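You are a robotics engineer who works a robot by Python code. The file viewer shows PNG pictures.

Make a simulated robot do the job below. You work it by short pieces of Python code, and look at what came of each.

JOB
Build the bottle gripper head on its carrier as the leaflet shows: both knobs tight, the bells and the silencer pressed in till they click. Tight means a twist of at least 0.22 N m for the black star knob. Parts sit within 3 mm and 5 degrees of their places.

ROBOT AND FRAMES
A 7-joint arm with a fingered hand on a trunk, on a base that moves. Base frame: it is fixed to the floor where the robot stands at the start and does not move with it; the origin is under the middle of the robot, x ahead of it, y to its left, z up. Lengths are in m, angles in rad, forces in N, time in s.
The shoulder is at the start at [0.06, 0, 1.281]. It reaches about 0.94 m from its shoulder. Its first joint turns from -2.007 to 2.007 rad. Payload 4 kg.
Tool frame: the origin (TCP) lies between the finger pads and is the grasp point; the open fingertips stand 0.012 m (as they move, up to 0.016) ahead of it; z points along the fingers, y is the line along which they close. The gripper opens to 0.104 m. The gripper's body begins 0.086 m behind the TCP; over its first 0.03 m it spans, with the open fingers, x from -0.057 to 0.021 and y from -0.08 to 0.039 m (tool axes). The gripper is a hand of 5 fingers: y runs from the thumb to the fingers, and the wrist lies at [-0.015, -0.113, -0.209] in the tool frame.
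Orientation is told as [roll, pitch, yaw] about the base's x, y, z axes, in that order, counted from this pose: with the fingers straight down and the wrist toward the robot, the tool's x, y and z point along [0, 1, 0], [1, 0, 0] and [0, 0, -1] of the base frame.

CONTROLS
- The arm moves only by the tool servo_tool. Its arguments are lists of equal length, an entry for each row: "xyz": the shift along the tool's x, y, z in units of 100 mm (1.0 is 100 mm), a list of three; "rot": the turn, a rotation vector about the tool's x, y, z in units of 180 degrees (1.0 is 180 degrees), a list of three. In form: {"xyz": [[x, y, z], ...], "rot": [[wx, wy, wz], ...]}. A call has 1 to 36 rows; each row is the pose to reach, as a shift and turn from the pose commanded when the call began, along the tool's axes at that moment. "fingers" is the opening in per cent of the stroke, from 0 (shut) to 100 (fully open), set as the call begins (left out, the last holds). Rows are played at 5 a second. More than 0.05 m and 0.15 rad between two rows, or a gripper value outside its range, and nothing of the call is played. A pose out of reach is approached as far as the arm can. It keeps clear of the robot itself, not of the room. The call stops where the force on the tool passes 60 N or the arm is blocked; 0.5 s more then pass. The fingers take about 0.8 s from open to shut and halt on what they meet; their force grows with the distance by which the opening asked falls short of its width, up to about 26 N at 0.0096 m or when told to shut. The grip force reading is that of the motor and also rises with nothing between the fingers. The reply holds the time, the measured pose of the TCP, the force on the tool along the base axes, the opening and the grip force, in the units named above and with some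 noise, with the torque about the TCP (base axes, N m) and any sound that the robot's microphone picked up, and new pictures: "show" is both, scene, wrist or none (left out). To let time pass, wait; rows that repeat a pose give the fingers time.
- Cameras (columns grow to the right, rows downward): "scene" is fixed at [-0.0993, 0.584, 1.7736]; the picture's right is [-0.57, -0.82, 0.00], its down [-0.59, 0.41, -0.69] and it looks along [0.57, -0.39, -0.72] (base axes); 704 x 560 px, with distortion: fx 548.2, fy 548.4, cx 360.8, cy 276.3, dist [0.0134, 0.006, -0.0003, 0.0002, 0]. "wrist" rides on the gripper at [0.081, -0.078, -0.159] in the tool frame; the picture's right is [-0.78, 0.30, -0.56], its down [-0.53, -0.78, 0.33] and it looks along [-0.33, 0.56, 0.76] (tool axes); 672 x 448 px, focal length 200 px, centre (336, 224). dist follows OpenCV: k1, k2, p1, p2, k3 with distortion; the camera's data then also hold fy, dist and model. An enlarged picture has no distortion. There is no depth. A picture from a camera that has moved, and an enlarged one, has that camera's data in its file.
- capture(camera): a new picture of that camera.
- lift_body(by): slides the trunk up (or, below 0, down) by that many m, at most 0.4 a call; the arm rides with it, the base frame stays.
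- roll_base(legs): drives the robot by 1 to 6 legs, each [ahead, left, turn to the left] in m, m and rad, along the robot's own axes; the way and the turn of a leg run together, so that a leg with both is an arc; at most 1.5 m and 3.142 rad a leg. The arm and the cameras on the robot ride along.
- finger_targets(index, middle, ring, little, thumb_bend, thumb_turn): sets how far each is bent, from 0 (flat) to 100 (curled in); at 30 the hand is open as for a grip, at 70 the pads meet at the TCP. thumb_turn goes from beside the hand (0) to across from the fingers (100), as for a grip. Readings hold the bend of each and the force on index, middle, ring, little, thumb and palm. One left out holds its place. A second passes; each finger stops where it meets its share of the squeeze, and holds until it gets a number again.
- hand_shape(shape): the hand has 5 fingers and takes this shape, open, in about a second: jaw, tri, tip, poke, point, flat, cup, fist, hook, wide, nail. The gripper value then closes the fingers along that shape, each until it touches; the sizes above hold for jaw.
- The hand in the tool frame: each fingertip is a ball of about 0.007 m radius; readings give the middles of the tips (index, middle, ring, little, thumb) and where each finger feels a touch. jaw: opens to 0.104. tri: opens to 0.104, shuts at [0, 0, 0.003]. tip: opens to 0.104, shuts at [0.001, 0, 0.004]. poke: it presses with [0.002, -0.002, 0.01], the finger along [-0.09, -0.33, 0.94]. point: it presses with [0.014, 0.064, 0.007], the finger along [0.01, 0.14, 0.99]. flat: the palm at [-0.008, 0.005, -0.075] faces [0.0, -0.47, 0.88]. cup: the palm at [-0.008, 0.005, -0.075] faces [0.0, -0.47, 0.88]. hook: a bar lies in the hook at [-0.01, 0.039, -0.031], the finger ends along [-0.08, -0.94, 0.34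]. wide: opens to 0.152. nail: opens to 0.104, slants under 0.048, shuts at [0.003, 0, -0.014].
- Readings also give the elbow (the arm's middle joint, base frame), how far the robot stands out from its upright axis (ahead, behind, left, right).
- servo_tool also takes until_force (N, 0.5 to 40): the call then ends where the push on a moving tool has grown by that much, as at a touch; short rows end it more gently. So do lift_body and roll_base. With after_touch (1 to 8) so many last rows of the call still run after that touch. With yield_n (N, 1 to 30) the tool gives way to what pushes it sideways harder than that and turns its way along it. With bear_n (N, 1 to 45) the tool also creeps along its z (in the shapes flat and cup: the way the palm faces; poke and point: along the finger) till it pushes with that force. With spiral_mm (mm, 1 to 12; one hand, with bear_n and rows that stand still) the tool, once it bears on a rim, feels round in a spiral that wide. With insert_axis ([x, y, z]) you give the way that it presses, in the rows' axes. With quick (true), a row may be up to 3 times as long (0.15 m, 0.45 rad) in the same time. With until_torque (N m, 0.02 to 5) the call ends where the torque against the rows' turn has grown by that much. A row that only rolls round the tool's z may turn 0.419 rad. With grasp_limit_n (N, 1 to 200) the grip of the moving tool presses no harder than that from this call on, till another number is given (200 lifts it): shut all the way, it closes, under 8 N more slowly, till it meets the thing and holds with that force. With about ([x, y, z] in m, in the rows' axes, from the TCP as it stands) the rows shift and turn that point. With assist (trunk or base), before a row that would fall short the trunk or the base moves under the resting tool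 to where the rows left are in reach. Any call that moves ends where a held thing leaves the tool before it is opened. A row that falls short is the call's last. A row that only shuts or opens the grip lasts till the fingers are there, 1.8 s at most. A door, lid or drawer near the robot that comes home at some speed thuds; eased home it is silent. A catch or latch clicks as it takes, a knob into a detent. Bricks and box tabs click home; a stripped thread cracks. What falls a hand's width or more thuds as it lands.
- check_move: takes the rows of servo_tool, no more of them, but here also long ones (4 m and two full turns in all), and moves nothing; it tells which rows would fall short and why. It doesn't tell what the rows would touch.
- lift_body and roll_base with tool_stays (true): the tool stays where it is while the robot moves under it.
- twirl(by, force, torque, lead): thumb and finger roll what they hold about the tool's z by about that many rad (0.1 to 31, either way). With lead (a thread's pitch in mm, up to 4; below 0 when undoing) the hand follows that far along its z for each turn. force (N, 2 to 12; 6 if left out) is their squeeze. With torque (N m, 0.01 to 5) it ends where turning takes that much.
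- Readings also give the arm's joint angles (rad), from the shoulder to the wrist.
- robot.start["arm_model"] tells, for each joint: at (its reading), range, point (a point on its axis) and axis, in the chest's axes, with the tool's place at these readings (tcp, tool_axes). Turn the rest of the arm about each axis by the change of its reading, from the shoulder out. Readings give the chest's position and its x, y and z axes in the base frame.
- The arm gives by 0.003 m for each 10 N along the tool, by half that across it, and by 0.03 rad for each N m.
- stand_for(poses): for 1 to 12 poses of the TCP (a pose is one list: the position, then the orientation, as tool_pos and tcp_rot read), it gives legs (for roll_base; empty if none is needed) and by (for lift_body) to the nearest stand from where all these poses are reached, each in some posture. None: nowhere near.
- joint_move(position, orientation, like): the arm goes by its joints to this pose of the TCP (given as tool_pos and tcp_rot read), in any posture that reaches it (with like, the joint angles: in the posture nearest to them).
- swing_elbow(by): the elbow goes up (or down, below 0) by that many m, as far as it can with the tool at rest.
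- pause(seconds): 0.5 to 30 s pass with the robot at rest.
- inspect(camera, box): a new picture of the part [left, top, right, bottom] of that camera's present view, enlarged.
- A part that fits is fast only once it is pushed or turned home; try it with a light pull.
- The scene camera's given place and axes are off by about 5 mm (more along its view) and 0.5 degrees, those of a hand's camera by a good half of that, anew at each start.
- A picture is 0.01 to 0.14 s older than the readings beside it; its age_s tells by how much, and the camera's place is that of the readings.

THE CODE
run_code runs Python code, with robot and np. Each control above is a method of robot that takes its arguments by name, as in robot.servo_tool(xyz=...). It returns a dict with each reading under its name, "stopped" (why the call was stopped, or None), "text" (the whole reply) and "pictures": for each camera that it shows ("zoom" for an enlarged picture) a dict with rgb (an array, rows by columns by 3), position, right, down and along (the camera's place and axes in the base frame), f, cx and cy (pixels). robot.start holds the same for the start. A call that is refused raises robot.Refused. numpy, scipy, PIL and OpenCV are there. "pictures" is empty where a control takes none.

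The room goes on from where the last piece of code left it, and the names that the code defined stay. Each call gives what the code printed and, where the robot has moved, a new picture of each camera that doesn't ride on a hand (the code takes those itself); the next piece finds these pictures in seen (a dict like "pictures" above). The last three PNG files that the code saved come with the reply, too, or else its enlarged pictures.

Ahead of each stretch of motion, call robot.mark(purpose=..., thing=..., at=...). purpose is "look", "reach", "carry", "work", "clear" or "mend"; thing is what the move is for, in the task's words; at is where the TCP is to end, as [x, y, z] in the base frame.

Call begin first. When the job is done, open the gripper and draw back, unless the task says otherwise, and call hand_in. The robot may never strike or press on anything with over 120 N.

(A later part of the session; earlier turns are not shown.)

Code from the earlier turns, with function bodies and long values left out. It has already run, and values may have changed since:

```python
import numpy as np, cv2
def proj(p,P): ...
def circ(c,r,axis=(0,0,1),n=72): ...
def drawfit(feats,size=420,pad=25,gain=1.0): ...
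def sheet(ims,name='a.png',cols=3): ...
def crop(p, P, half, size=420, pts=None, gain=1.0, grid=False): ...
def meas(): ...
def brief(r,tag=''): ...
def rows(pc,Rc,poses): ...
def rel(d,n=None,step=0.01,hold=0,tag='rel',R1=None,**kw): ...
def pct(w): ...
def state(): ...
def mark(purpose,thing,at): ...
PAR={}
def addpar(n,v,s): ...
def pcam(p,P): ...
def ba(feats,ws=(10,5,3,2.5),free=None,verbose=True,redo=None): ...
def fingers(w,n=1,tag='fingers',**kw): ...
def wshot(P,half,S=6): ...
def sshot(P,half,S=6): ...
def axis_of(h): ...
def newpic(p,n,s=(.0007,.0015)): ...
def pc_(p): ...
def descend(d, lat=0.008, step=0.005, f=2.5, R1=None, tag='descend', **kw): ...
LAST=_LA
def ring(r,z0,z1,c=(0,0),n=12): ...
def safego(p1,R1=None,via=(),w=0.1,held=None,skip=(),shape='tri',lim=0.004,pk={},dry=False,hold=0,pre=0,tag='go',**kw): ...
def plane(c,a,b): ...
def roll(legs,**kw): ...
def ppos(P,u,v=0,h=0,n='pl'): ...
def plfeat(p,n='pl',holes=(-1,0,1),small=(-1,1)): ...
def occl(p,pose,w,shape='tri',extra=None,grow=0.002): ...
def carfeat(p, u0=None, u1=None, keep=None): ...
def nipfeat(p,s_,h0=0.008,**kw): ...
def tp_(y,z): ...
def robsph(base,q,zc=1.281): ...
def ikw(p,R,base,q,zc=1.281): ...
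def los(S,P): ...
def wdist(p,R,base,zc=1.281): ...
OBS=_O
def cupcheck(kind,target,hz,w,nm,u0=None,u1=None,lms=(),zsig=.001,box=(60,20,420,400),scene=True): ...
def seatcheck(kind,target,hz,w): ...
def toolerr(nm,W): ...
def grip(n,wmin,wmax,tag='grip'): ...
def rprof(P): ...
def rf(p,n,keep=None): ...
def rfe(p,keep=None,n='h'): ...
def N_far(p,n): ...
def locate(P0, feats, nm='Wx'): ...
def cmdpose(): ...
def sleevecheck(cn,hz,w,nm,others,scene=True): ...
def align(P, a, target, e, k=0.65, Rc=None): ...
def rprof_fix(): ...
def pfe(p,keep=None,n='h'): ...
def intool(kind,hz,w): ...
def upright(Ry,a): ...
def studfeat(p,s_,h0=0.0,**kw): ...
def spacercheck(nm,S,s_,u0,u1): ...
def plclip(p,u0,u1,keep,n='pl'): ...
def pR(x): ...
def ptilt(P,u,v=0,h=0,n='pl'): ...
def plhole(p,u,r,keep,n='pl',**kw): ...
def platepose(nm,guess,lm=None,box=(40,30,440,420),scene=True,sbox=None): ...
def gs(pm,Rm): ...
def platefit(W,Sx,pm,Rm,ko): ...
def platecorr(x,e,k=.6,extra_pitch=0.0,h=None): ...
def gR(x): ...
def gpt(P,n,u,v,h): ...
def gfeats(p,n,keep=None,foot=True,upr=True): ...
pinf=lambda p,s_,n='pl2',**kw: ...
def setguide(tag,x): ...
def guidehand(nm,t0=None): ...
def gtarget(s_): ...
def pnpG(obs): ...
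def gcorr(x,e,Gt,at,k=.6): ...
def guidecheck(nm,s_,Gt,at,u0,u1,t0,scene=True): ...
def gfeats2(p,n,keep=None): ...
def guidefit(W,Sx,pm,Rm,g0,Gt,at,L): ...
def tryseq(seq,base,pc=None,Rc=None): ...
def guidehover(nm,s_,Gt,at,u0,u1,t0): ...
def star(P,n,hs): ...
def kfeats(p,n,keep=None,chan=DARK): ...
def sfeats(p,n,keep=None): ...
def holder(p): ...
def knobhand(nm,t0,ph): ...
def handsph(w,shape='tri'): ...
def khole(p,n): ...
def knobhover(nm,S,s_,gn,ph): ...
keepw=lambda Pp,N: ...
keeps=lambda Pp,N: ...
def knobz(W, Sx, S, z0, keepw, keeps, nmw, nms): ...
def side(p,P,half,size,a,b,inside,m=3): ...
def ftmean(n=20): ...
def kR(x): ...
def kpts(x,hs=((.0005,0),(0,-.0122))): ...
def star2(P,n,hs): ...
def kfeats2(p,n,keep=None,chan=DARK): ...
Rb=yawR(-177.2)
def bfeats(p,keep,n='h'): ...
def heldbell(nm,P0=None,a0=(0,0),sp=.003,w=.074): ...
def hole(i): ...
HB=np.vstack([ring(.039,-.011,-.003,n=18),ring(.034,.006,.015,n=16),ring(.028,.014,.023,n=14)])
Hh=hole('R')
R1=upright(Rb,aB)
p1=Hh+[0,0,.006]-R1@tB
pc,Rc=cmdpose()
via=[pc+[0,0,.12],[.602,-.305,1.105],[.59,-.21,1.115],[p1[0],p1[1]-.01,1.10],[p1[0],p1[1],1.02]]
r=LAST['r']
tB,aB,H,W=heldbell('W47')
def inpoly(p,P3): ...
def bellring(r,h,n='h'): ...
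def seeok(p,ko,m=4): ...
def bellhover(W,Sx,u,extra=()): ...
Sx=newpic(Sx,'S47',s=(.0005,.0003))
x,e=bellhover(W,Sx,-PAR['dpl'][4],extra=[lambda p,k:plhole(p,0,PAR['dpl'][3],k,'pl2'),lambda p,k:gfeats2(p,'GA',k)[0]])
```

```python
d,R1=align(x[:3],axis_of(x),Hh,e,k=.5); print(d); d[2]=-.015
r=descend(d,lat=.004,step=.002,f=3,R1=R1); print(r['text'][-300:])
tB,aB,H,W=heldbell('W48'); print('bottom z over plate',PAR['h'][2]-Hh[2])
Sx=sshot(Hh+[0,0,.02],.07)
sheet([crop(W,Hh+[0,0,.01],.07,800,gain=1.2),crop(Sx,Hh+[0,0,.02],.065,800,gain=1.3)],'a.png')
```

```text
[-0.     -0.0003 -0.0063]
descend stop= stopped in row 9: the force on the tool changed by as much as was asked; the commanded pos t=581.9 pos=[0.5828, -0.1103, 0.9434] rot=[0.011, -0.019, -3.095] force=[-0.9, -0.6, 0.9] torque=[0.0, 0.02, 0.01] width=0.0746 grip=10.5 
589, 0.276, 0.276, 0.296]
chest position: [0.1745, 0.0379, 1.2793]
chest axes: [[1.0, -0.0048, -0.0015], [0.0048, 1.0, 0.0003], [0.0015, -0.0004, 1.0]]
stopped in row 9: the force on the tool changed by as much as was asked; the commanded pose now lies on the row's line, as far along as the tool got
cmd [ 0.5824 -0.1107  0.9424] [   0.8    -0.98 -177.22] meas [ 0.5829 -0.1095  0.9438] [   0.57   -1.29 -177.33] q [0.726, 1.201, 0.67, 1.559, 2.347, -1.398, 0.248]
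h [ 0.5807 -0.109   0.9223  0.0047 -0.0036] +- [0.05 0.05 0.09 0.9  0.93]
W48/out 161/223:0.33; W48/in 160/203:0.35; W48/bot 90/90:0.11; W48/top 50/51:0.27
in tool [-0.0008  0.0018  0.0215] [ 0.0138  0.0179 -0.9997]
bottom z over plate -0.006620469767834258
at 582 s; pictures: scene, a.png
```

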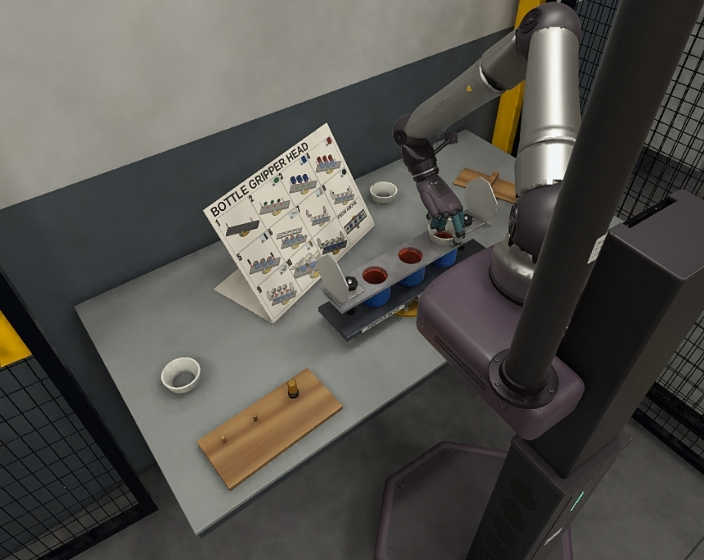

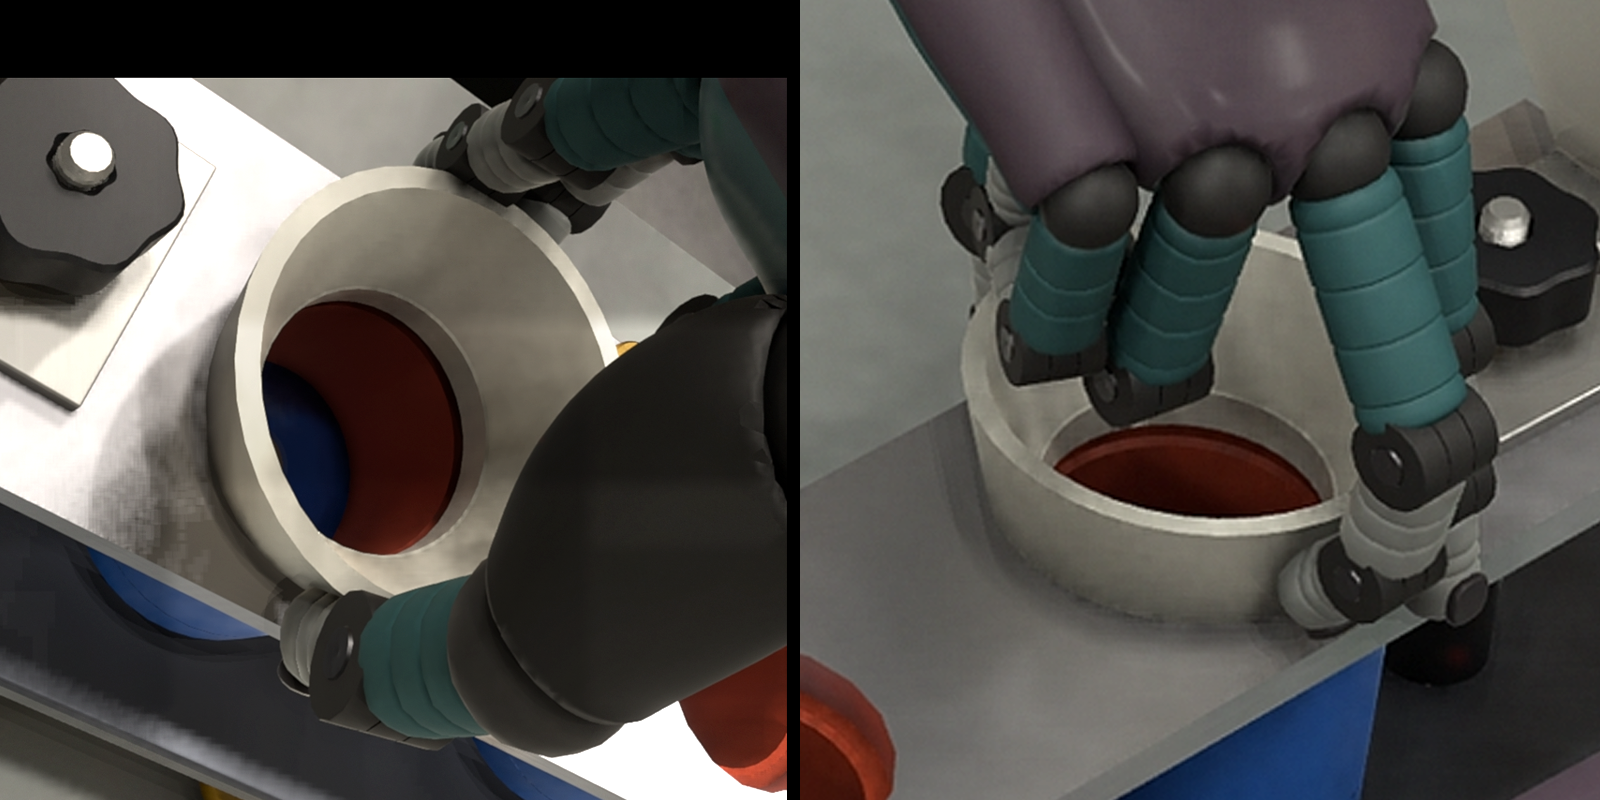

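```python
pc,Rc=cmdpose(); mark('work','bell',pc-[0,0,.001])
r=rel([0,0,-.006],n=6,until_force=12,tag='press'); print(r['text'])
tB,aB,H,W=heldbell('W49'); print('bottom z over plate',PAR['h'][2]-Hh[2])
Sx2=sshot(Hh+[0,0,.02],.07)
sheet([crop(Sx,Hh+[0,0,.01],.055,800,gain=1.3),crop(Sx2,Hh+[0,0,.01],.055,800,gain=1.3)],'a.png')
```

```text
press stop=  t=584.0 pos=[0.5815, -0.1109, 0.9402] rot=[0.015, -0.024, -3.095] force=[-2.4, -0.8, 8.7] torque=[-0.01, 0.17, 0.03] width=0.0722 grip=10.0 {'heard': 'snap'}
t: 584.0
tool_pos: [0.5815, -0.1109, 0.9402]
tcp_rot: [0.015, -0.024, -3.095]
force: [-2.4, -0.8, 8.7]
wrist_torque: [-0.01, 0.17, 0.03]
gripper_width: 0.0722
finger_force: 10.0
shape: tri
bend: [35.0, 44.0, 100.0, 100.0, 46.0, 99.0]
finger forces: [4.1, 6.2, 0.1, 0.1, 7.3, 0.0]
fingertips: [[0.0098, 0.0498, 0.0061], [-0.0083, 0.0408, 0.0037], [-0.0254, -0.0044, -0.0655], [-0.037, -0.006, -0.0709], [0.0001, -0.0378, 0.0027]]
touch: [[0.0067, 0.0396, -0.011], [-0.0081, 0.0363, 0.0032], -, -, [-0.0009, -0.0343, -0.0005]]
joint angles: [0.721, 1.21, 0.665, 1.55, 2.344, -1.398, 0.25]
elbow: [0.4794, -0.1792, 1.4015]
joints allow a turn about the tool's z of: [3.316, -6.283]
trunk travel left (down, up): [-0.858, 0.132]
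robot x, y, heading: [0.1746, 0.0442, -0.005]
stands out: [0.59, 0.276, 0.276, 0.295]
chest position: [0.1742, 0.0379, 1.2772]
chest axes: [[1.0, -0.0047, -0.0009], [0.0047, 1.0, 0.0002], [0.0009, -0.0002, 1.0]]
heard: snap
cmd [ 0.5824 -0.1107  0.9364] [   0.79   -0.98 -177.22] meas [ 0.5835 -0.1098  0.9404] [   0.79   -1.32 -177.28] q [0.721, 1.21, 0.665, 1.55, 2.344, -1.398, 0.25]
h [ 0.581  -0.1092  0.9212  0.0007 -0.004 ] +- [0.05 0.04 0.09 0.89 0.92]
W49/out 146/210:0.32; W49/in 166/204:0.33; W49/bot 87/87:0.13; W49/top 50/53:0.31
in tool [-0.001   0.0021  0.0193] [ 0.0178  0.0226 -0.9996]
bottom z over plate -0.0077417918476343495
at 584 s; pictures: scene, a.png
```

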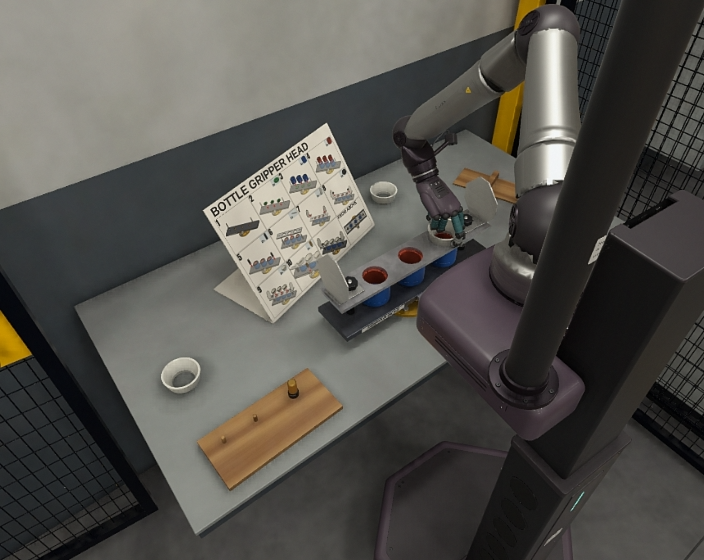

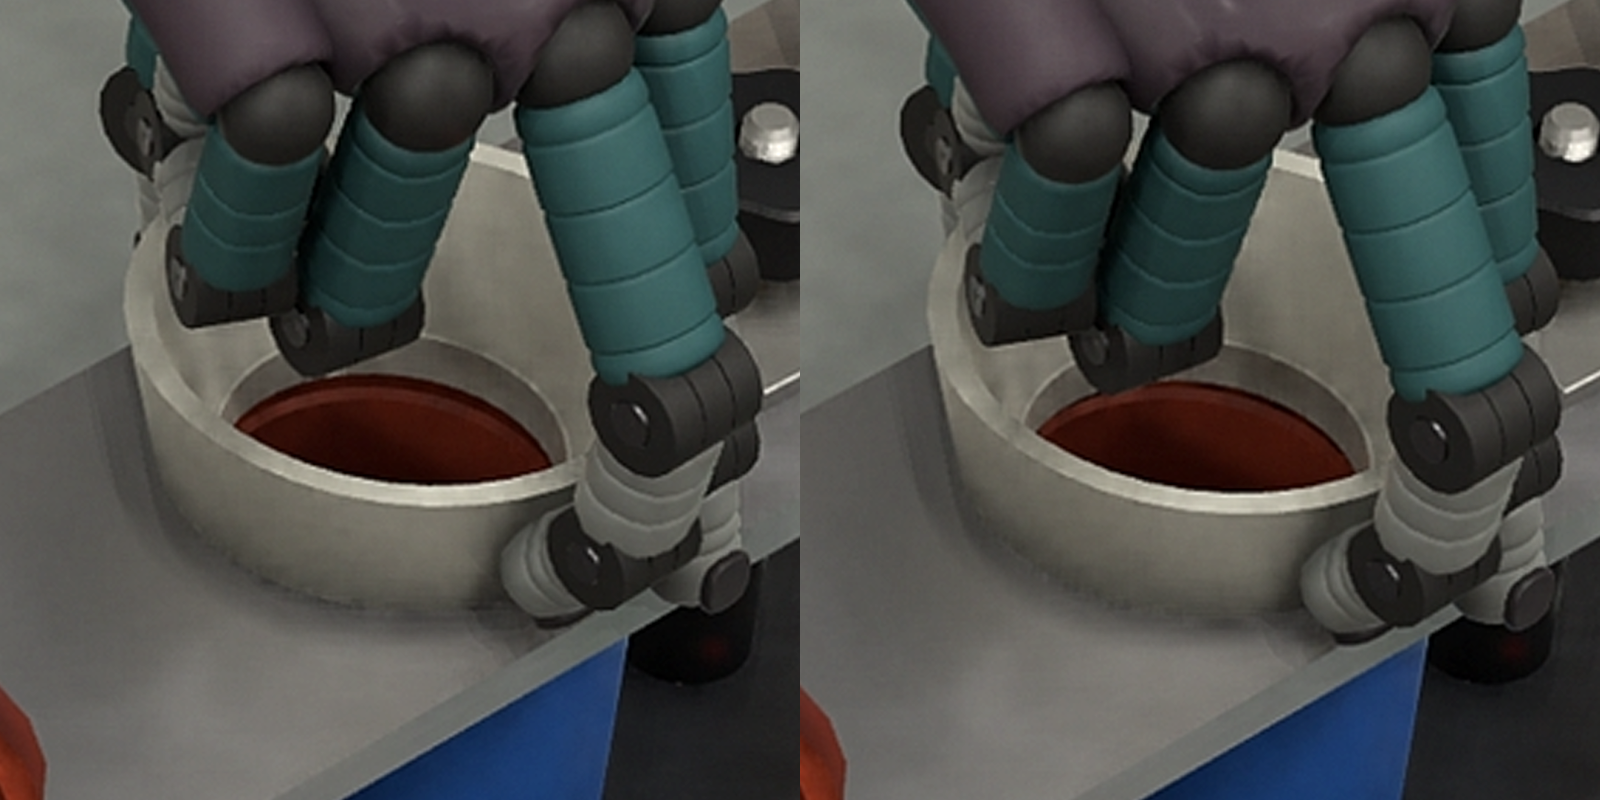

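```python
r=rel([0,0,.009],n=5,hold=2,tag='pull'); print(r['finger forces'])
tB,aB,H,W=heldbell('W50'); print('bottom z over plate',PAR['h'][2]-Hh[2])
Sx3=sshot(Hh+[0,0,.02],.07)
sheet([crop(Sx2,Hh+[0,0,.01],.055,800,gain=1.3),crop(Sx3,Hh+[0,0,.01],.055,800,gain=1.3)],'a.png')
```

```text
pull stop=  t=585.8 pos=[0.5821, -0.1106, 0.9465] rot=[0.013, -0.018, -3.095] force=[-1.8, -0.1, -0.3] torque=[0.0, 0.0, 0.06] width=0.0726 grip=9.7 {'mean force': [-0.92, -0.25, -4.35], 'heard': 'pop'}
[3.2, 6.4, 0.1, 0.0, 8.2, 0.0]
cmd [ 0.5824 -0.1107  0.9454] [   0.8    -0.98 -177.22] meas [ 0.5818 -0.1108  0.9466] [   0.87   -1.16 -177.31] q [0.726, 1.194, 0.67, 1.564, 2.349, -1.398, 0.253]
h [ 0.5797 -0.1105  0.9264 -0.0051  0.0016] +- [0.05 0.04 0.09 0.89 0.92]
W50/out 180/219:0.26; W50/in 168/203:0.36; W50/bot 87/87:0.14; W50/top 46/52:0.26
in tool [-0.0007  0.0017  0.0202] [ 0.0133  0.0252 -0.9996]
bottom z over plate -0.0025832193855339636
at 586 s; pictures: scene, a.png
```

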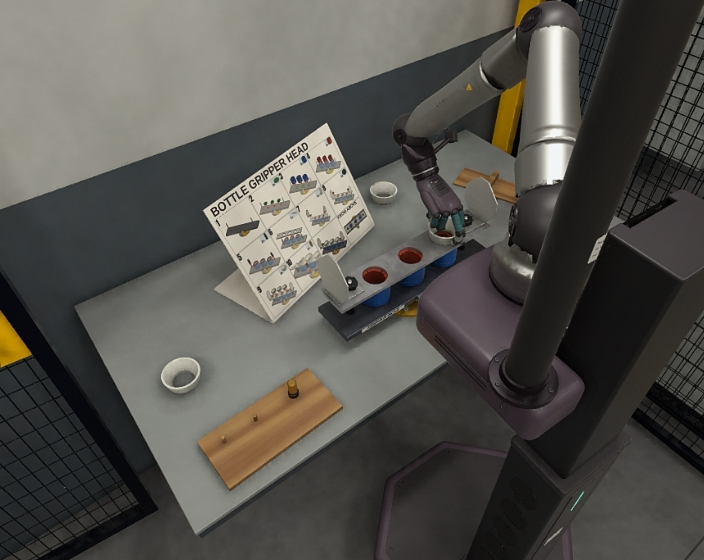

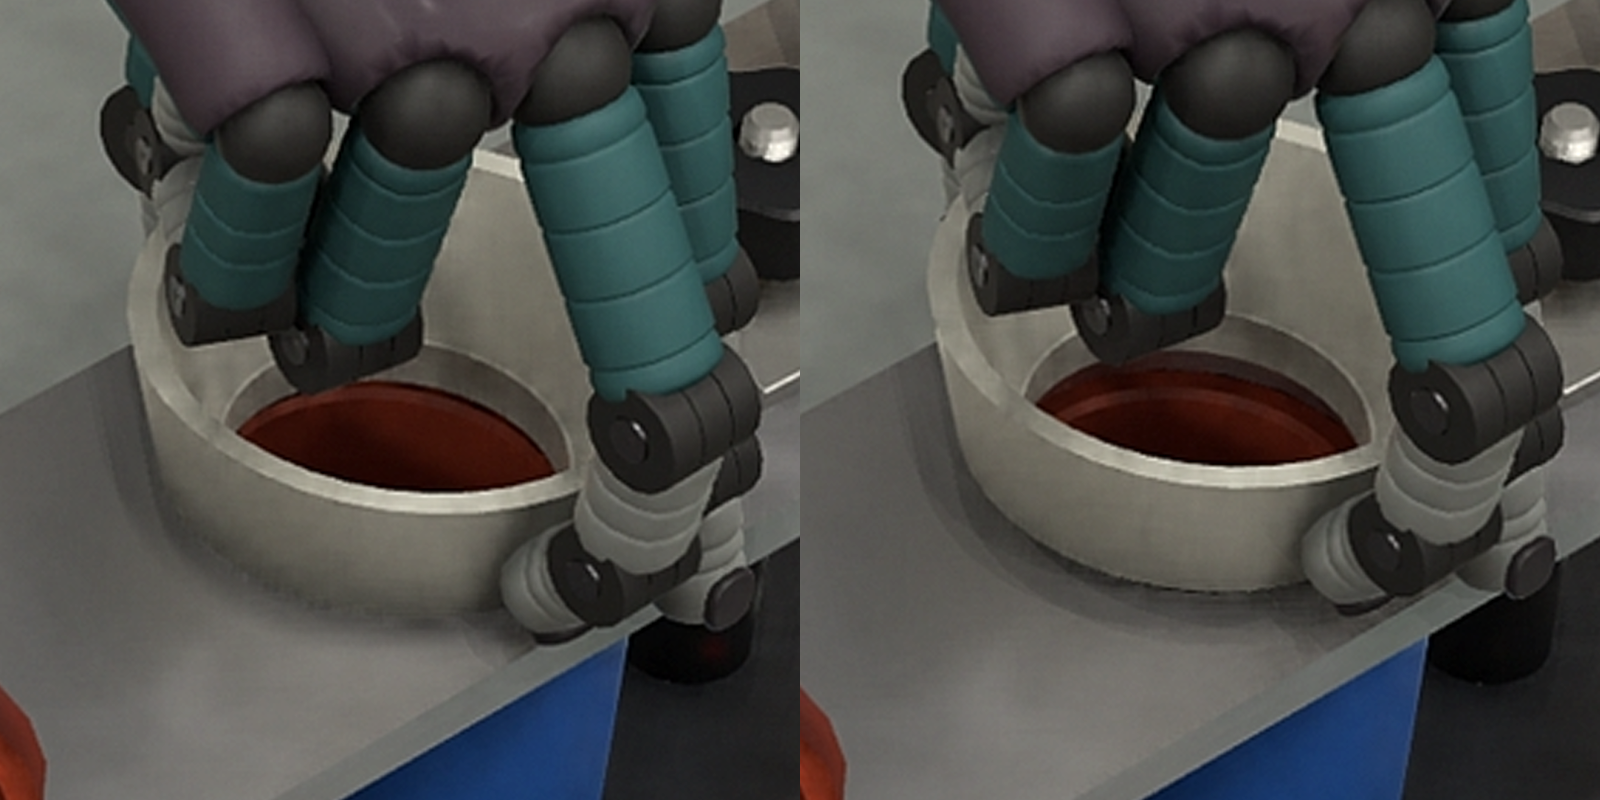

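```python
pc,Rc=cmdpose(); mark('work','bell',[pc[0],pc[1],.940])
zs=[.0015,.002,0,-.002,-.004,-.005,-.006,-.007,-.008,-.009]
ps=[(pc+[-.0003,0,z],Rc) for z in zs]
r=brief(robot.servo_tool(**rows(pc,Rc,ps),until_force=13),'press'); print(r['finger forces'])
tB,aB,H,W=heldbell('W51'); print('bottom z over plate',PAR['h'][2]-Hh[2])
Sx3=sshot(Hh+[0,0,.02],.07)
sheet([crop(Sx2,Hh+[0,0,.01],.055,800,gain=1.3),crop(Sx3,Hh+[0,0,.01],.055,800,gain=1.3)],'a.png')
```

```text
press stop=  t=587.9 pos=[0.5821, -0.1093, 0.9411] rot=[0.013, -0.018, -3.095] force=[-2.4, 1.4, 6.2] torque=[0.03, -0.03, -0.01] width=0.0712 grip=10.2 
[2.4, 6.7, 0.1, 0.0, 7.0, 0.0]
cmd [ 0.5823 -0.1107  0.9364] [   0.79   -0.98 -177.22] meas [ 0.5825 -0.1086  0.9407] [   0.81   -1.13 -177.48] q [0.723, 1.206, 0.665, 1.559, 2.344, -1.391, 0.255]
h [ 0.5819 -0.1105  0.9251 -0.0021  0.0692] +- [0.08 0.06 0.12 1.16 1.26]
W51/out 65/207:0.94; W51/in 78/198:0.81; W51/bot 90/91:0.57; W51/top 3/52:2.57
in tool [0.0017 0.0003 0.0157] [-0.0551  0.0189 -0.9983]
bottom z over plate -0.003867244322176222
at 588 s; pictures: scene, a.png
```

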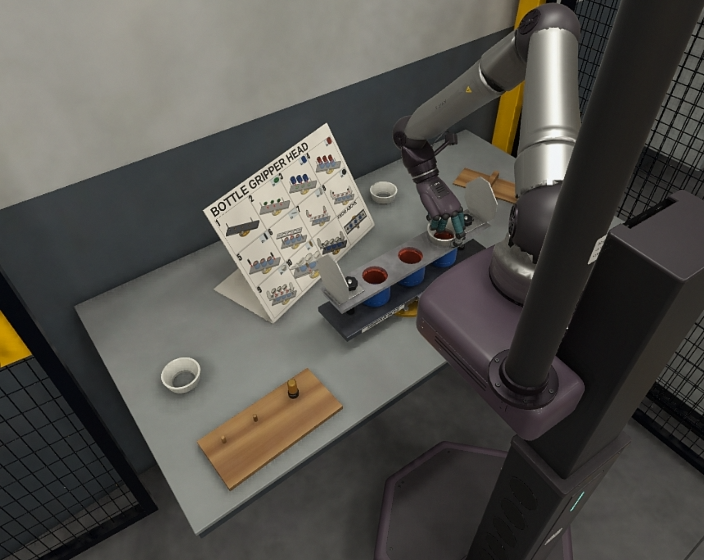

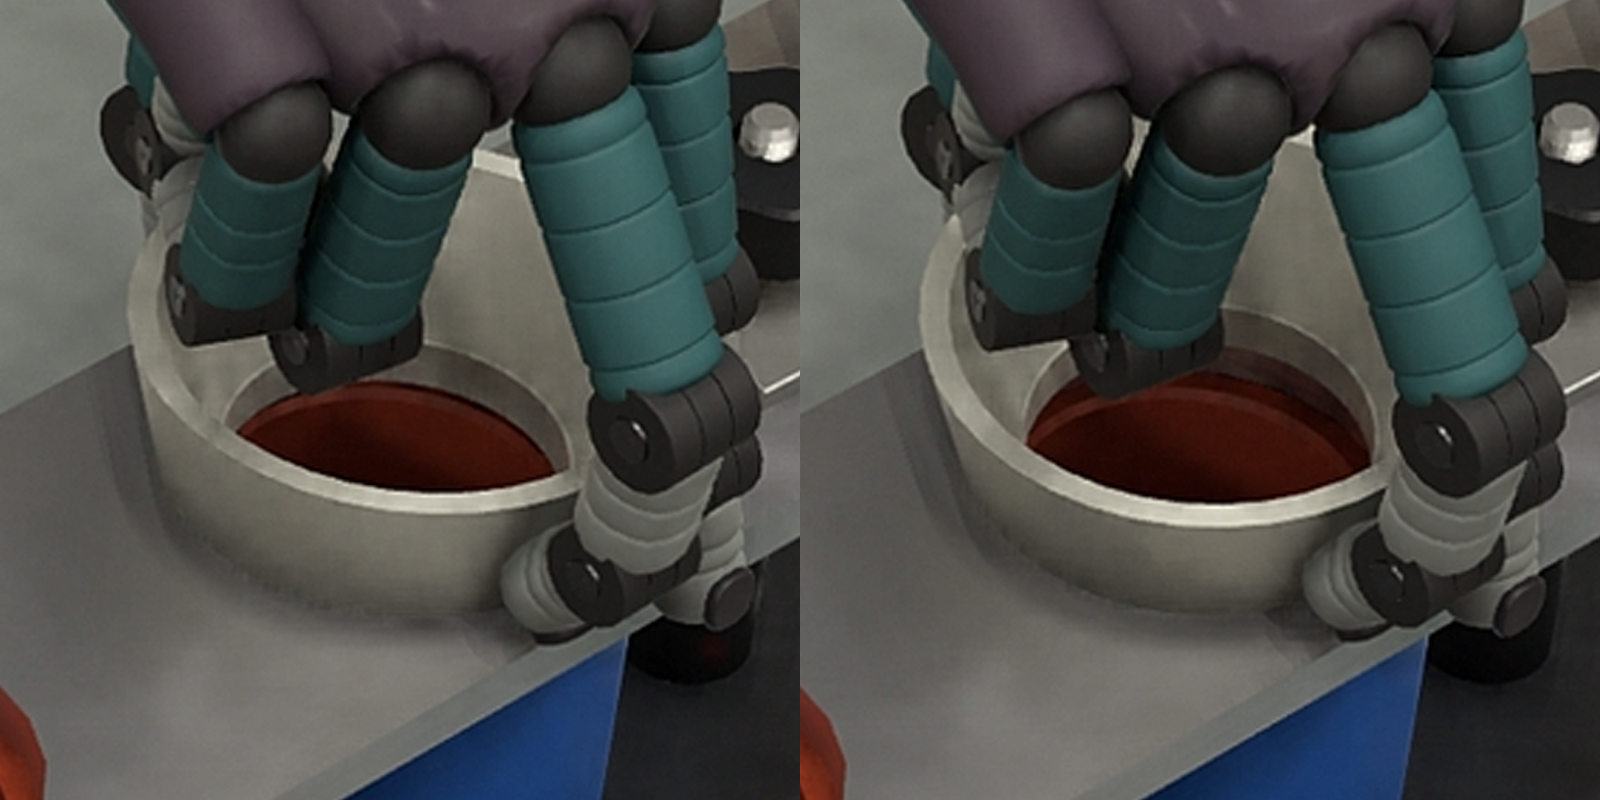

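```python
pm,Rm=meas(); ko=occl(W,(pm,Rm),.074,'tri',grow=0); best=[]
for ty in (.08,.12,.16):
    for tx in (-.04,0,.04):
        addpar('h',[*(Hh+[0,-.001,-.004]),tx,ty],[.003,.003,.003,.1,.1]); H=bfeats(W,ko); ba(H,ws=(16,12,8,5,3),free=['h'],verbose=False)
        best.append((sum((abs(f['d'])<1.2).sum() for f in H),PAR['h'].copy()))
print([(int(b[0]),b[1].round(4).tolist()) for b in best])
PAR['h'][:]=max(best,key=lambda b:b[0])[1]
Sx3=newpic(Sx3,'S51',s=(.0005,.0003)); ks=occl(Sx3,(pm,Rm),.078,'tri',grow=.003)
addpar('h',PAR['h'],[.003,.003,.003,.1,.1]); H=bfeats(W,ko); HS=bfeats(Sx3,ks)[:2]; PAR['S51'][:]=PAR['S47']
ba(H+HS,ws=(8,5,3),free=['h','W51']); x=PAR['h'].copy(); print('bell-hole',x[:3]-Hh,'tilt deg',np.degrees(x[3:]),'lag',toolerr('W51',W))
sheet(drawfit(H+HS,800,30,1.2),'a.png')
```

```text
[(223, [0.5806, -0.1098, 0.9243, -0.0576, 0.0826]), (187, [0.5807, -0.1096, 0.9235, -0.0014, 0.0556]), (185, [0.5806, -0.1092, 0.9231, 0.0129, 0.0647]), (430, [0.581, -0.1096, 0.9246, -0.0433, 0.107]), (430, [0.581, -0.1096, 0.9246, -0.0433, 0.107]), (166, [0.5804, -0.1091, 0.9229, 0.0213, 0.0729]), (430, [0.581, -0.1096, 0.9246, -0.0433, 0.107]), (430, [0.581, -0.1096, 0.9246, -0.0433, 0.107]), (430, [0.581, -0.1096, 0.9246, -0.0433, 0.107])]
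h [ 0.581  -0.1113  0.925  -0.0439  0.1102] +- [0.41 0.39 0.47 1.63 1.57]
W51 [-0.0006 -0.0009 -0.0007  0.0008 -0.0022  0.0009] +- [0.65 0.33 0.12 1.39 1.4  1.46]
W51/out 170/208:0.32; W51/in 153/185:0.36; W51/bot 91/91:0.23; W51/top 17/46:0.36; S51/out 38/44:0.53; S51/in 35/35:0.29
bell-hole [ 0.0008 -0.001  -0.0039] tilt deg [-2.5126  6.3166] lag [0.0002 0.0006 0.0047]
at 588 s; pictures: a.png
```

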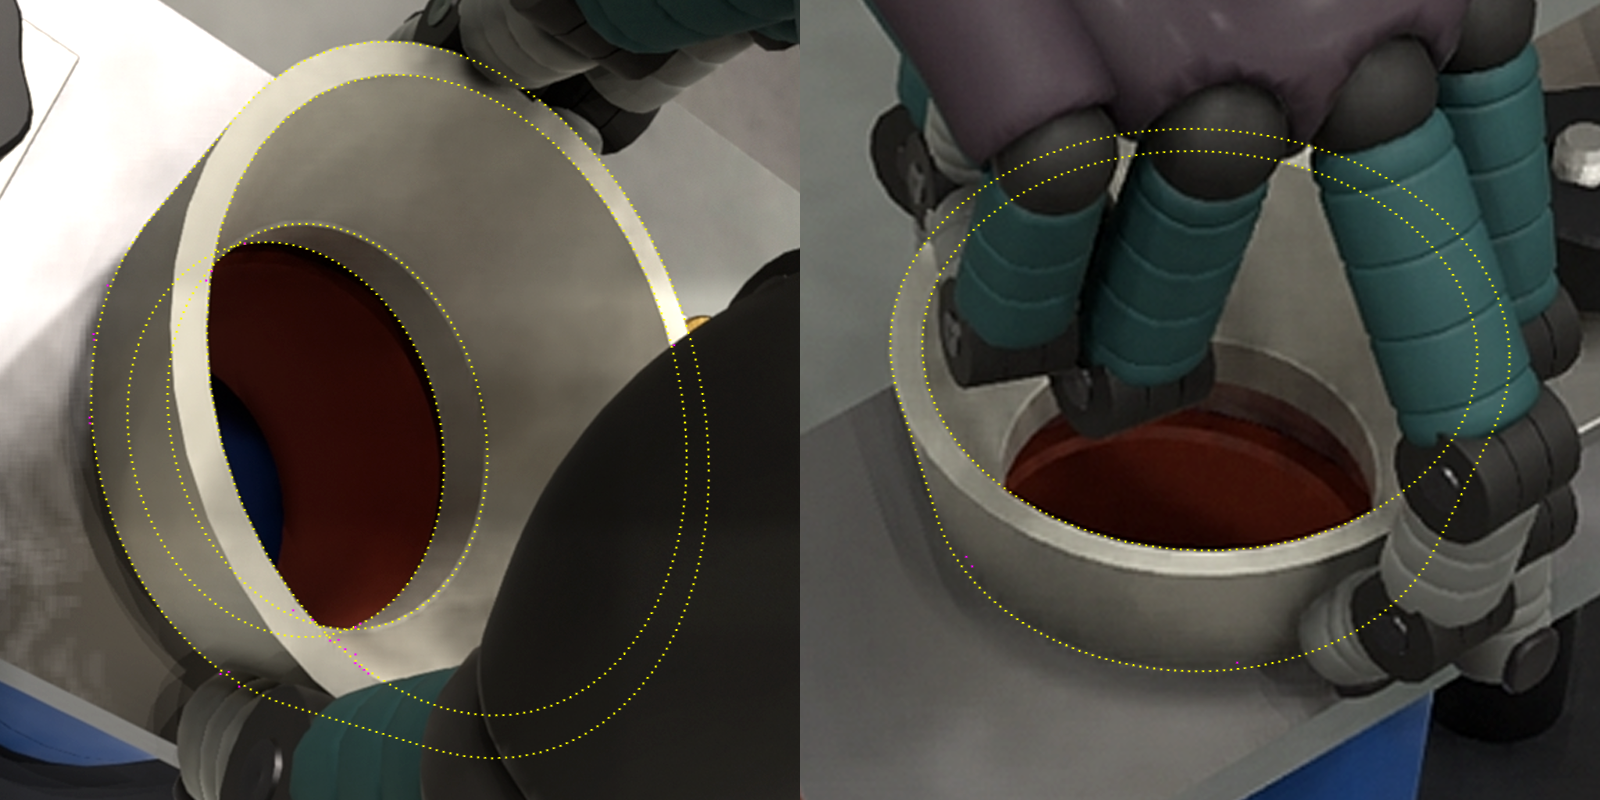

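```python
pc,Rc=cmdpose(); mark('mend','bell',[Hh[0],Hh[1],.9455])
p1=np.array([Hh[0],Hh[1]+.0005,.9455])
ps=[(pc+[0,0,.003],Rc),(pc+[0,0,.004],Rc),(pc+(p1-pc)*.75,Rb),(p1,Rb)]
r=brief(robot.servo_tool(**rows(pc,Rc,ps),fingers=pct(.094)),'open'); print(r['fingertips'],r['finger forces'])
def fitbell(nm,P0,tilts=((0,0),(-.04,.11)),w=.094):
    pm,Rm=state(); W=newpic(wshot(P0+[0,0,.015],.085),nm); ko=occl(W,(pm,Rm),w,'tri',grow=0); best=[]
    for a in tilts:
        addpar('h',[*P0,*a],[.003,.003,.003,.1,.1]); H=bfeats(W,ko); ba(H,ws=(16,12,8,5,3),free=['h'],verbose=False)
        best.append((sum((abs(f['d'])<1.2).sum() for f in H),PAR['h'].copy()))
    PAR['h'][:]=max(best,key=lambda b:b[0])[1]; ba(H,ws=(4,3),free=['h'])
    t=Rm.T@(PAR['h'][:3]-pm); a=Rm.T@axis_of(PAR['h']); print('in tool',t,a); return t,a,H,W
tB,aB,H,W=fitbell('W52',Hh-[0,0,.005])
Sx3=sshot(Hh+[0,0,.02],.07)
sheet(drawfit(H,800,100,1.2)+[crop(Sx3,Hh+[0,0,.01],.055,800,gain=1.3)],'a.png')
```

```text
open stop=  t=589.1 pos=[0.5804, -0.1092, 0.9455] rot=[0.001, -0.001, -3.095] force=[0.8, -0.9, 0.6] torque=[0.0, 0.02, 0.02] width=0.0943 grip=0.1 
[[0.008, 0.054, 0.0038], [-0.009, 0.0538, 0.0039], [-0.0248, -0.0068, -0.0565], [-0.0367, -0.0084, -0.0618], [-0.0004, -0.0549, 0.003]] [0.0, 0.1, 0.0, 0.1, 0.0, 0.0]
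cmd [ 0.5802 -0.1097  0.9457] [   0.      0.01 -177.2 ] meas [ 0.5806 -0.1083  0.9469] [   0.06   -0.06 -177.3 ] q [0.744, 1.183, 0.677, 1.585, 2.347, -1.375, 0.246]
h [ 0.5798 -0.1082  0.9229  0.0023 -0.0055] +- [0.05 0.04 0.09 0.94 0.93]
W52/out 193/251:0.41; W52/in 196/242:0.32; W52/bot 91/91:0.09; W52/top 52/54:0.21
in tool [-0.0002  0.0007  0.024 ] [ 0.0066 -0.0009 -1.    ]
at 589 s; pictures: scene, a.png
```

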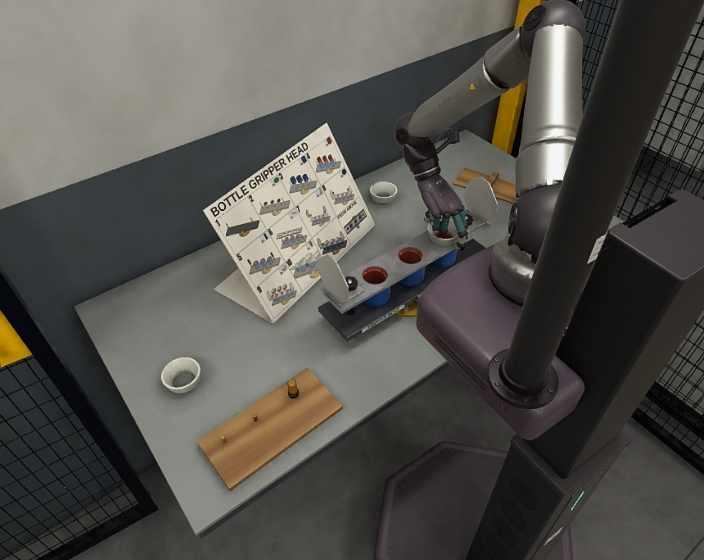

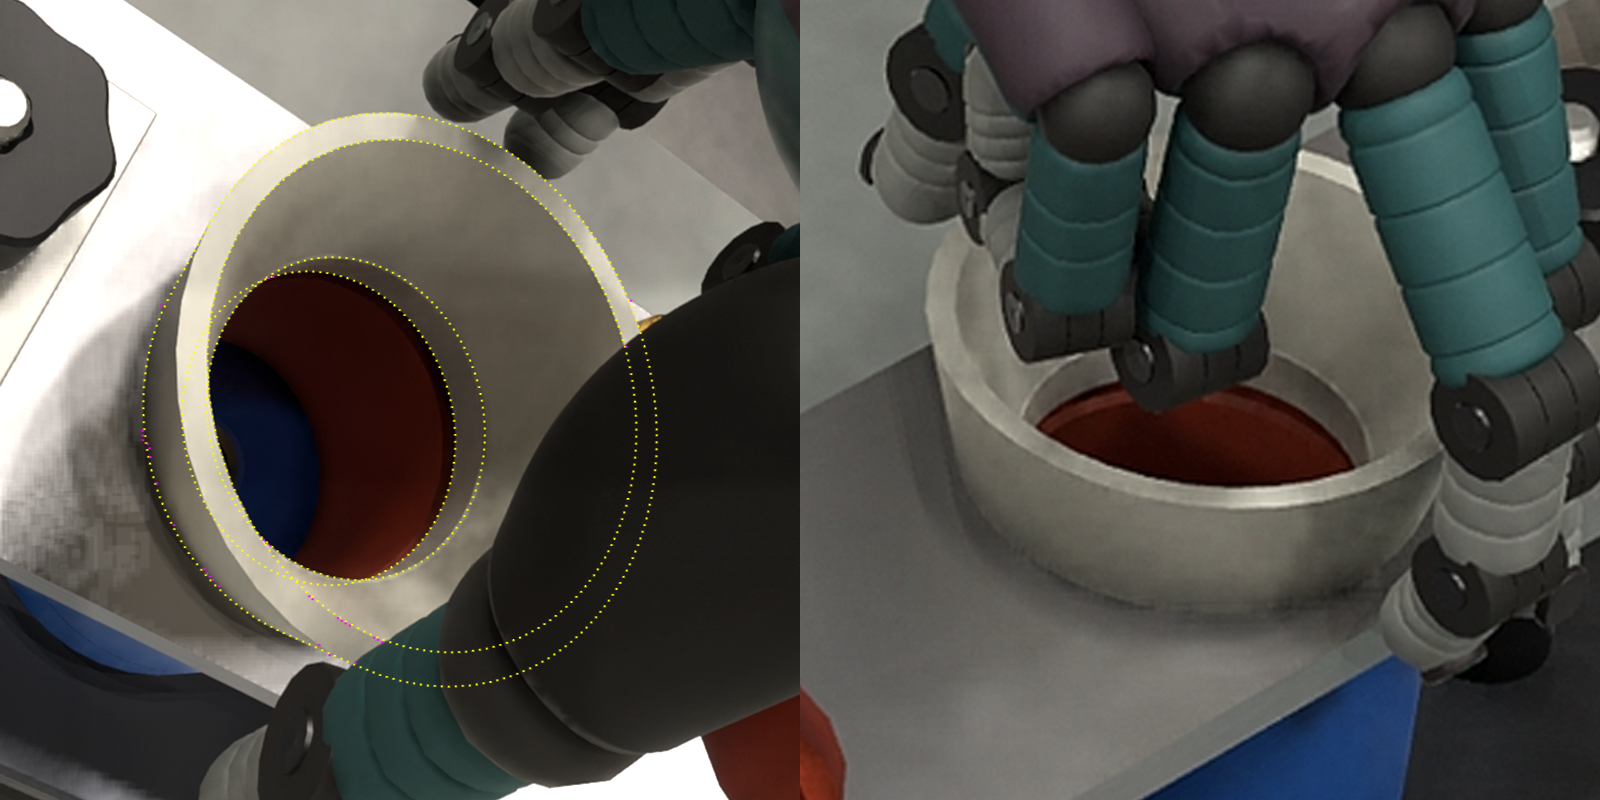

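```python
pc,Rc=cmdpose(); mark('work','bell',[Hh[0],Hh[1],.943])
d=Rc@np.array([0,-.0008,0]); d[2]=-.001
r=rel(d,n=1,hold=4,fingers=0,grasp_limit_n=12,tag='grip'); print(r['fingertips'],r['finger forces'],r['touch'])
if r['finger forces'][4]<5: r=fingers(0,n=2)
r=rel([0,0,-.006],n=6,until_force=12,tag='press'); print(r['finger forces'])
tB,aB,H,W=fitbell('W53',Hh-[0,0,.007],tilts=((0,0),),w=.074)
Sx3=sshot(Hh+[0,0,.02],.07)
sheet([crop(Sx2,Hh+[0,0,.01],.055,800,gain=1.3),crop(Sx3,Hh+[0,0,.01],.055,800,gain=1.3)],'a.png')
```

```text
grip stop=  t=590.8 pos=[0.5812, -0.1079, 0.944] rot=[-0.001, -0.001, -3.095] force=[0.1, 0.3, 0.5] torque=[-0.01, -0.01, -0.04] width=0.0665 grip=11.5 {'mean force': [0.06, 0.13, -0.04]}
[[0.0086, 0.0411, 0.0042], [-0.0084, 0.0411, 0.0039], [-0.0254, -0.007, -0.0591], [-0.0358, -0.0087, -0.0647], [0.0003, -0.04, 0.0033]] [5.1, 5.4, 0.0, 0.0, 10.5, 0.0] [[0.0085, 0.0367, -0.0017], [-0.0087, 0.0363, 0.0027], None, None, [0.0003, -0.0359, -0.0031]]
press stop=  t=592.1 pos=[0.5815, -0.1088, 0.942] rot=[-0.001, -0.003, -3.095] force=[0.7, -1.5, 4.2] torque=[0.03, 0.05, 0.02] width=0.0655 grip=12.0 {'heard': 'snap'}
[4.7, 5.6, 0.1, 0.0, 11.5, 0.1]
cmd [ 0.581  -0.1097  0.9387] [   0.01    0.01 -177.2 ] meas [ 0.5811 -0.1089  0.9425] [  -0.05   -0.19 -177.31] q [0.74, 1.194, 0.674, 1.578, 2.346, -1.374, 0.246]
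h [ 0.5798 -0.1095  0.9207  0.002  -0.0053] +- [0.05 0.05 0.09 0.92 0.93]
W53/out 151/227:0.35; W53/in 161/206:0.32; W53/bot 91/91:0.11; W53/top 55/55:0.30
in tool [0.0005 0.0013 0.0219] [ 0.0045  0.0016 -1.    ]
at 592 s; pictures: scene, a.png
```

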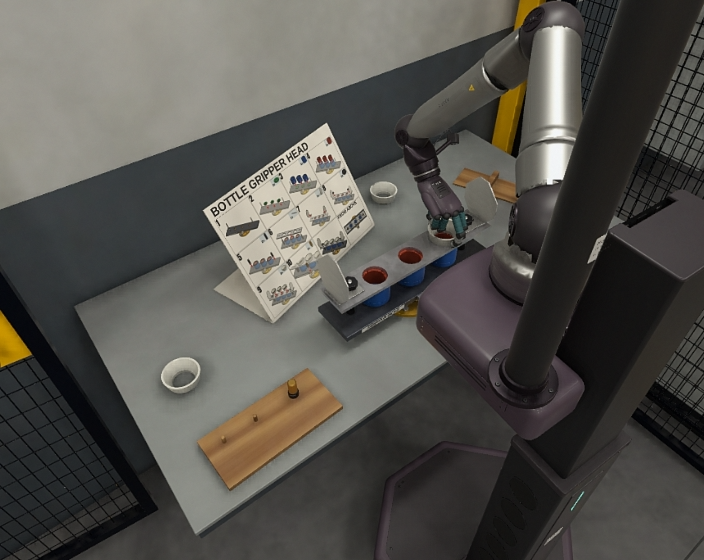

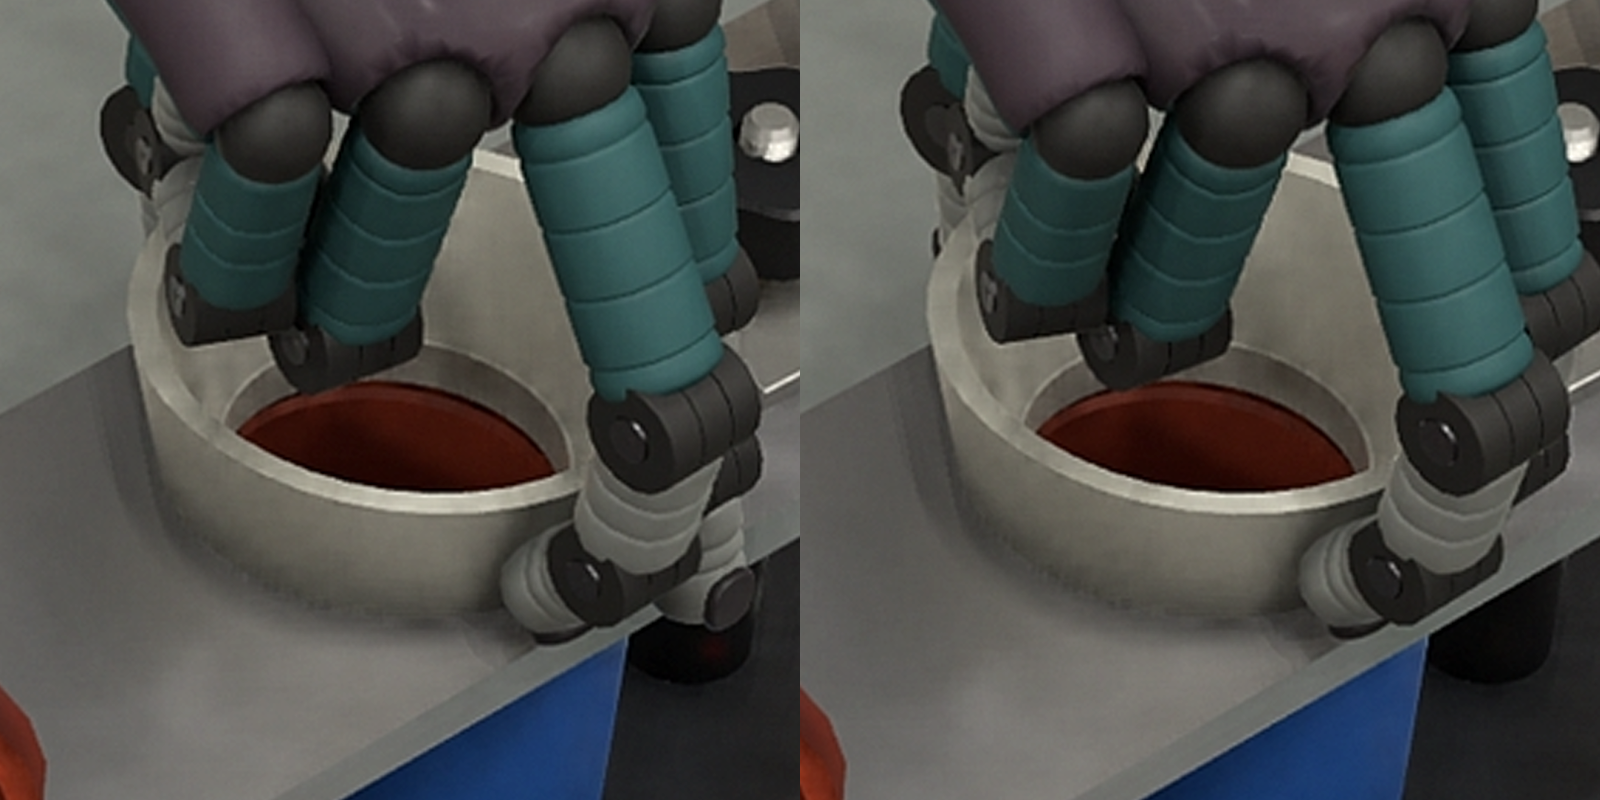

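```python
r=rel([0,0,.004],n=5,hold=2,until_force=6.2,tag='pull'); print(r['finger forces'])
Sx3=sshot(Hh+[0,0,.02],.07)
sheet([crop(Sx2,Hh+[0,0,.01],.055,800,gain=1.3),crop(Sx3,Hh+[0,0,.01],.055,800,gain=1.3)],'a.png'); state()
```

```text
pull stop=  t=593.7 pos=[0.5816, -0.1089, 0.9421] rot=[-0.001, -0.003, -3.095] force=[0.6, -1.0, 2.0] torque=[0.04, 0.03, 0.02] width=0.0655 grip=12.1 {'mean force': [-0.14, -0.18, 2.61]}
[5.5, 6.1, 0.0, 0.0, 11.5, 0.0]
cmd [ 0.581  -0.1097  0.9427] [   0.01    0.01 -177.2 ] meas [ 0.5813 -0.109   0.9427] [  -0.07   -0.23 -177.33] q [0.74, 1.194, 0.674, 1.576, 2.346, -1.375, 0.244]
at 594 s; pictures: scene, a.png
```

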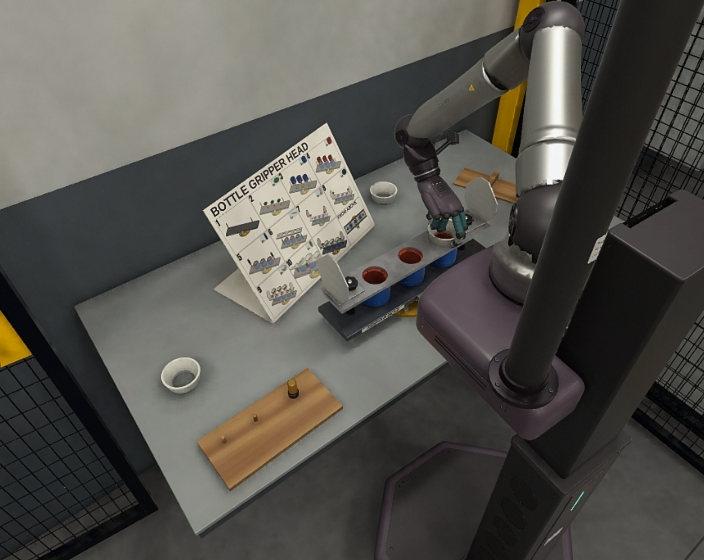

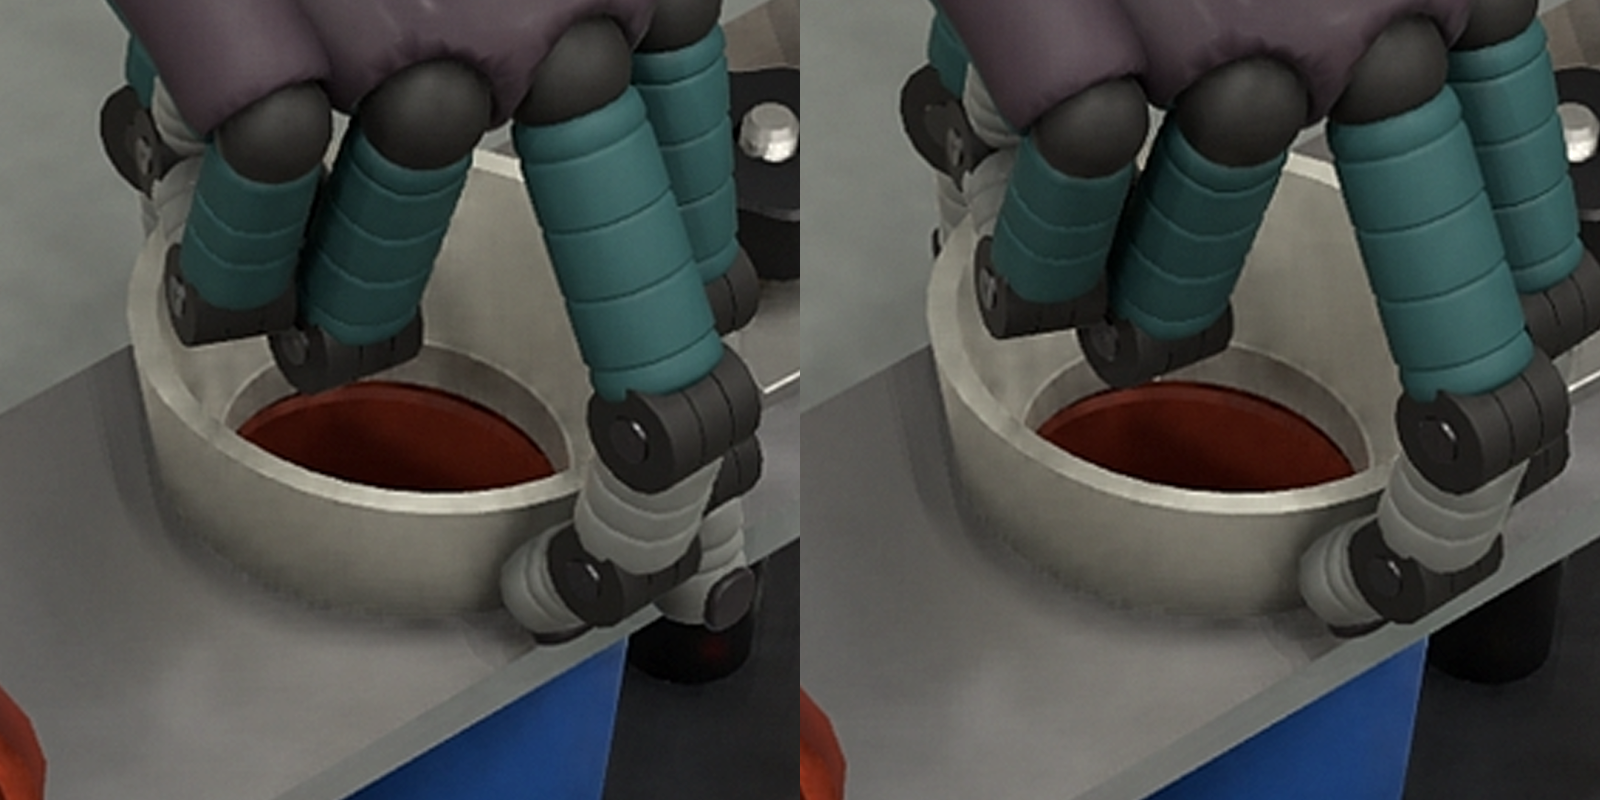

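```python
r=rel([0,0,.0025],n=5,hold=2,until_force=3.6,tag='pull'); print(r['finger forces'])
Sx3=sshot(Hh+[0,0,.02],.07)
sheet([crop(Sx2,Hh+[0,0,.01],.055,800,gain=1.3),crop(Sx3,Hh+[0,0,.01],.055,800,gain=1.3)],'a.png'); state()
```

```text
pull stop=  t=595.8 pos=[0.5803, -0.1089, 0.9432] rot=[-0.001, -0.003, -3.095] force=[-1.7, -0.4, -0.6] torque=[0.01, 0.05, 0.01] width=0.0658 grip=11.7 {'mean force': [-0.78, -0.84, 0.05]}
[6.2, 6.5, 0.0, 0.0, 11.9, 0.0]
cmd [ 0.581  -0.1097  0.9449] [   0.02   -0.   -177.2 ] meas [ 0.5815 -0.109   0.9442] [  -0.06   -0.08 -177.35] q [0.74, 1.192, 0.675, 1.578, 2.347, -1.375, 0.244]
at 596 s; pictures: scene, a.png
```

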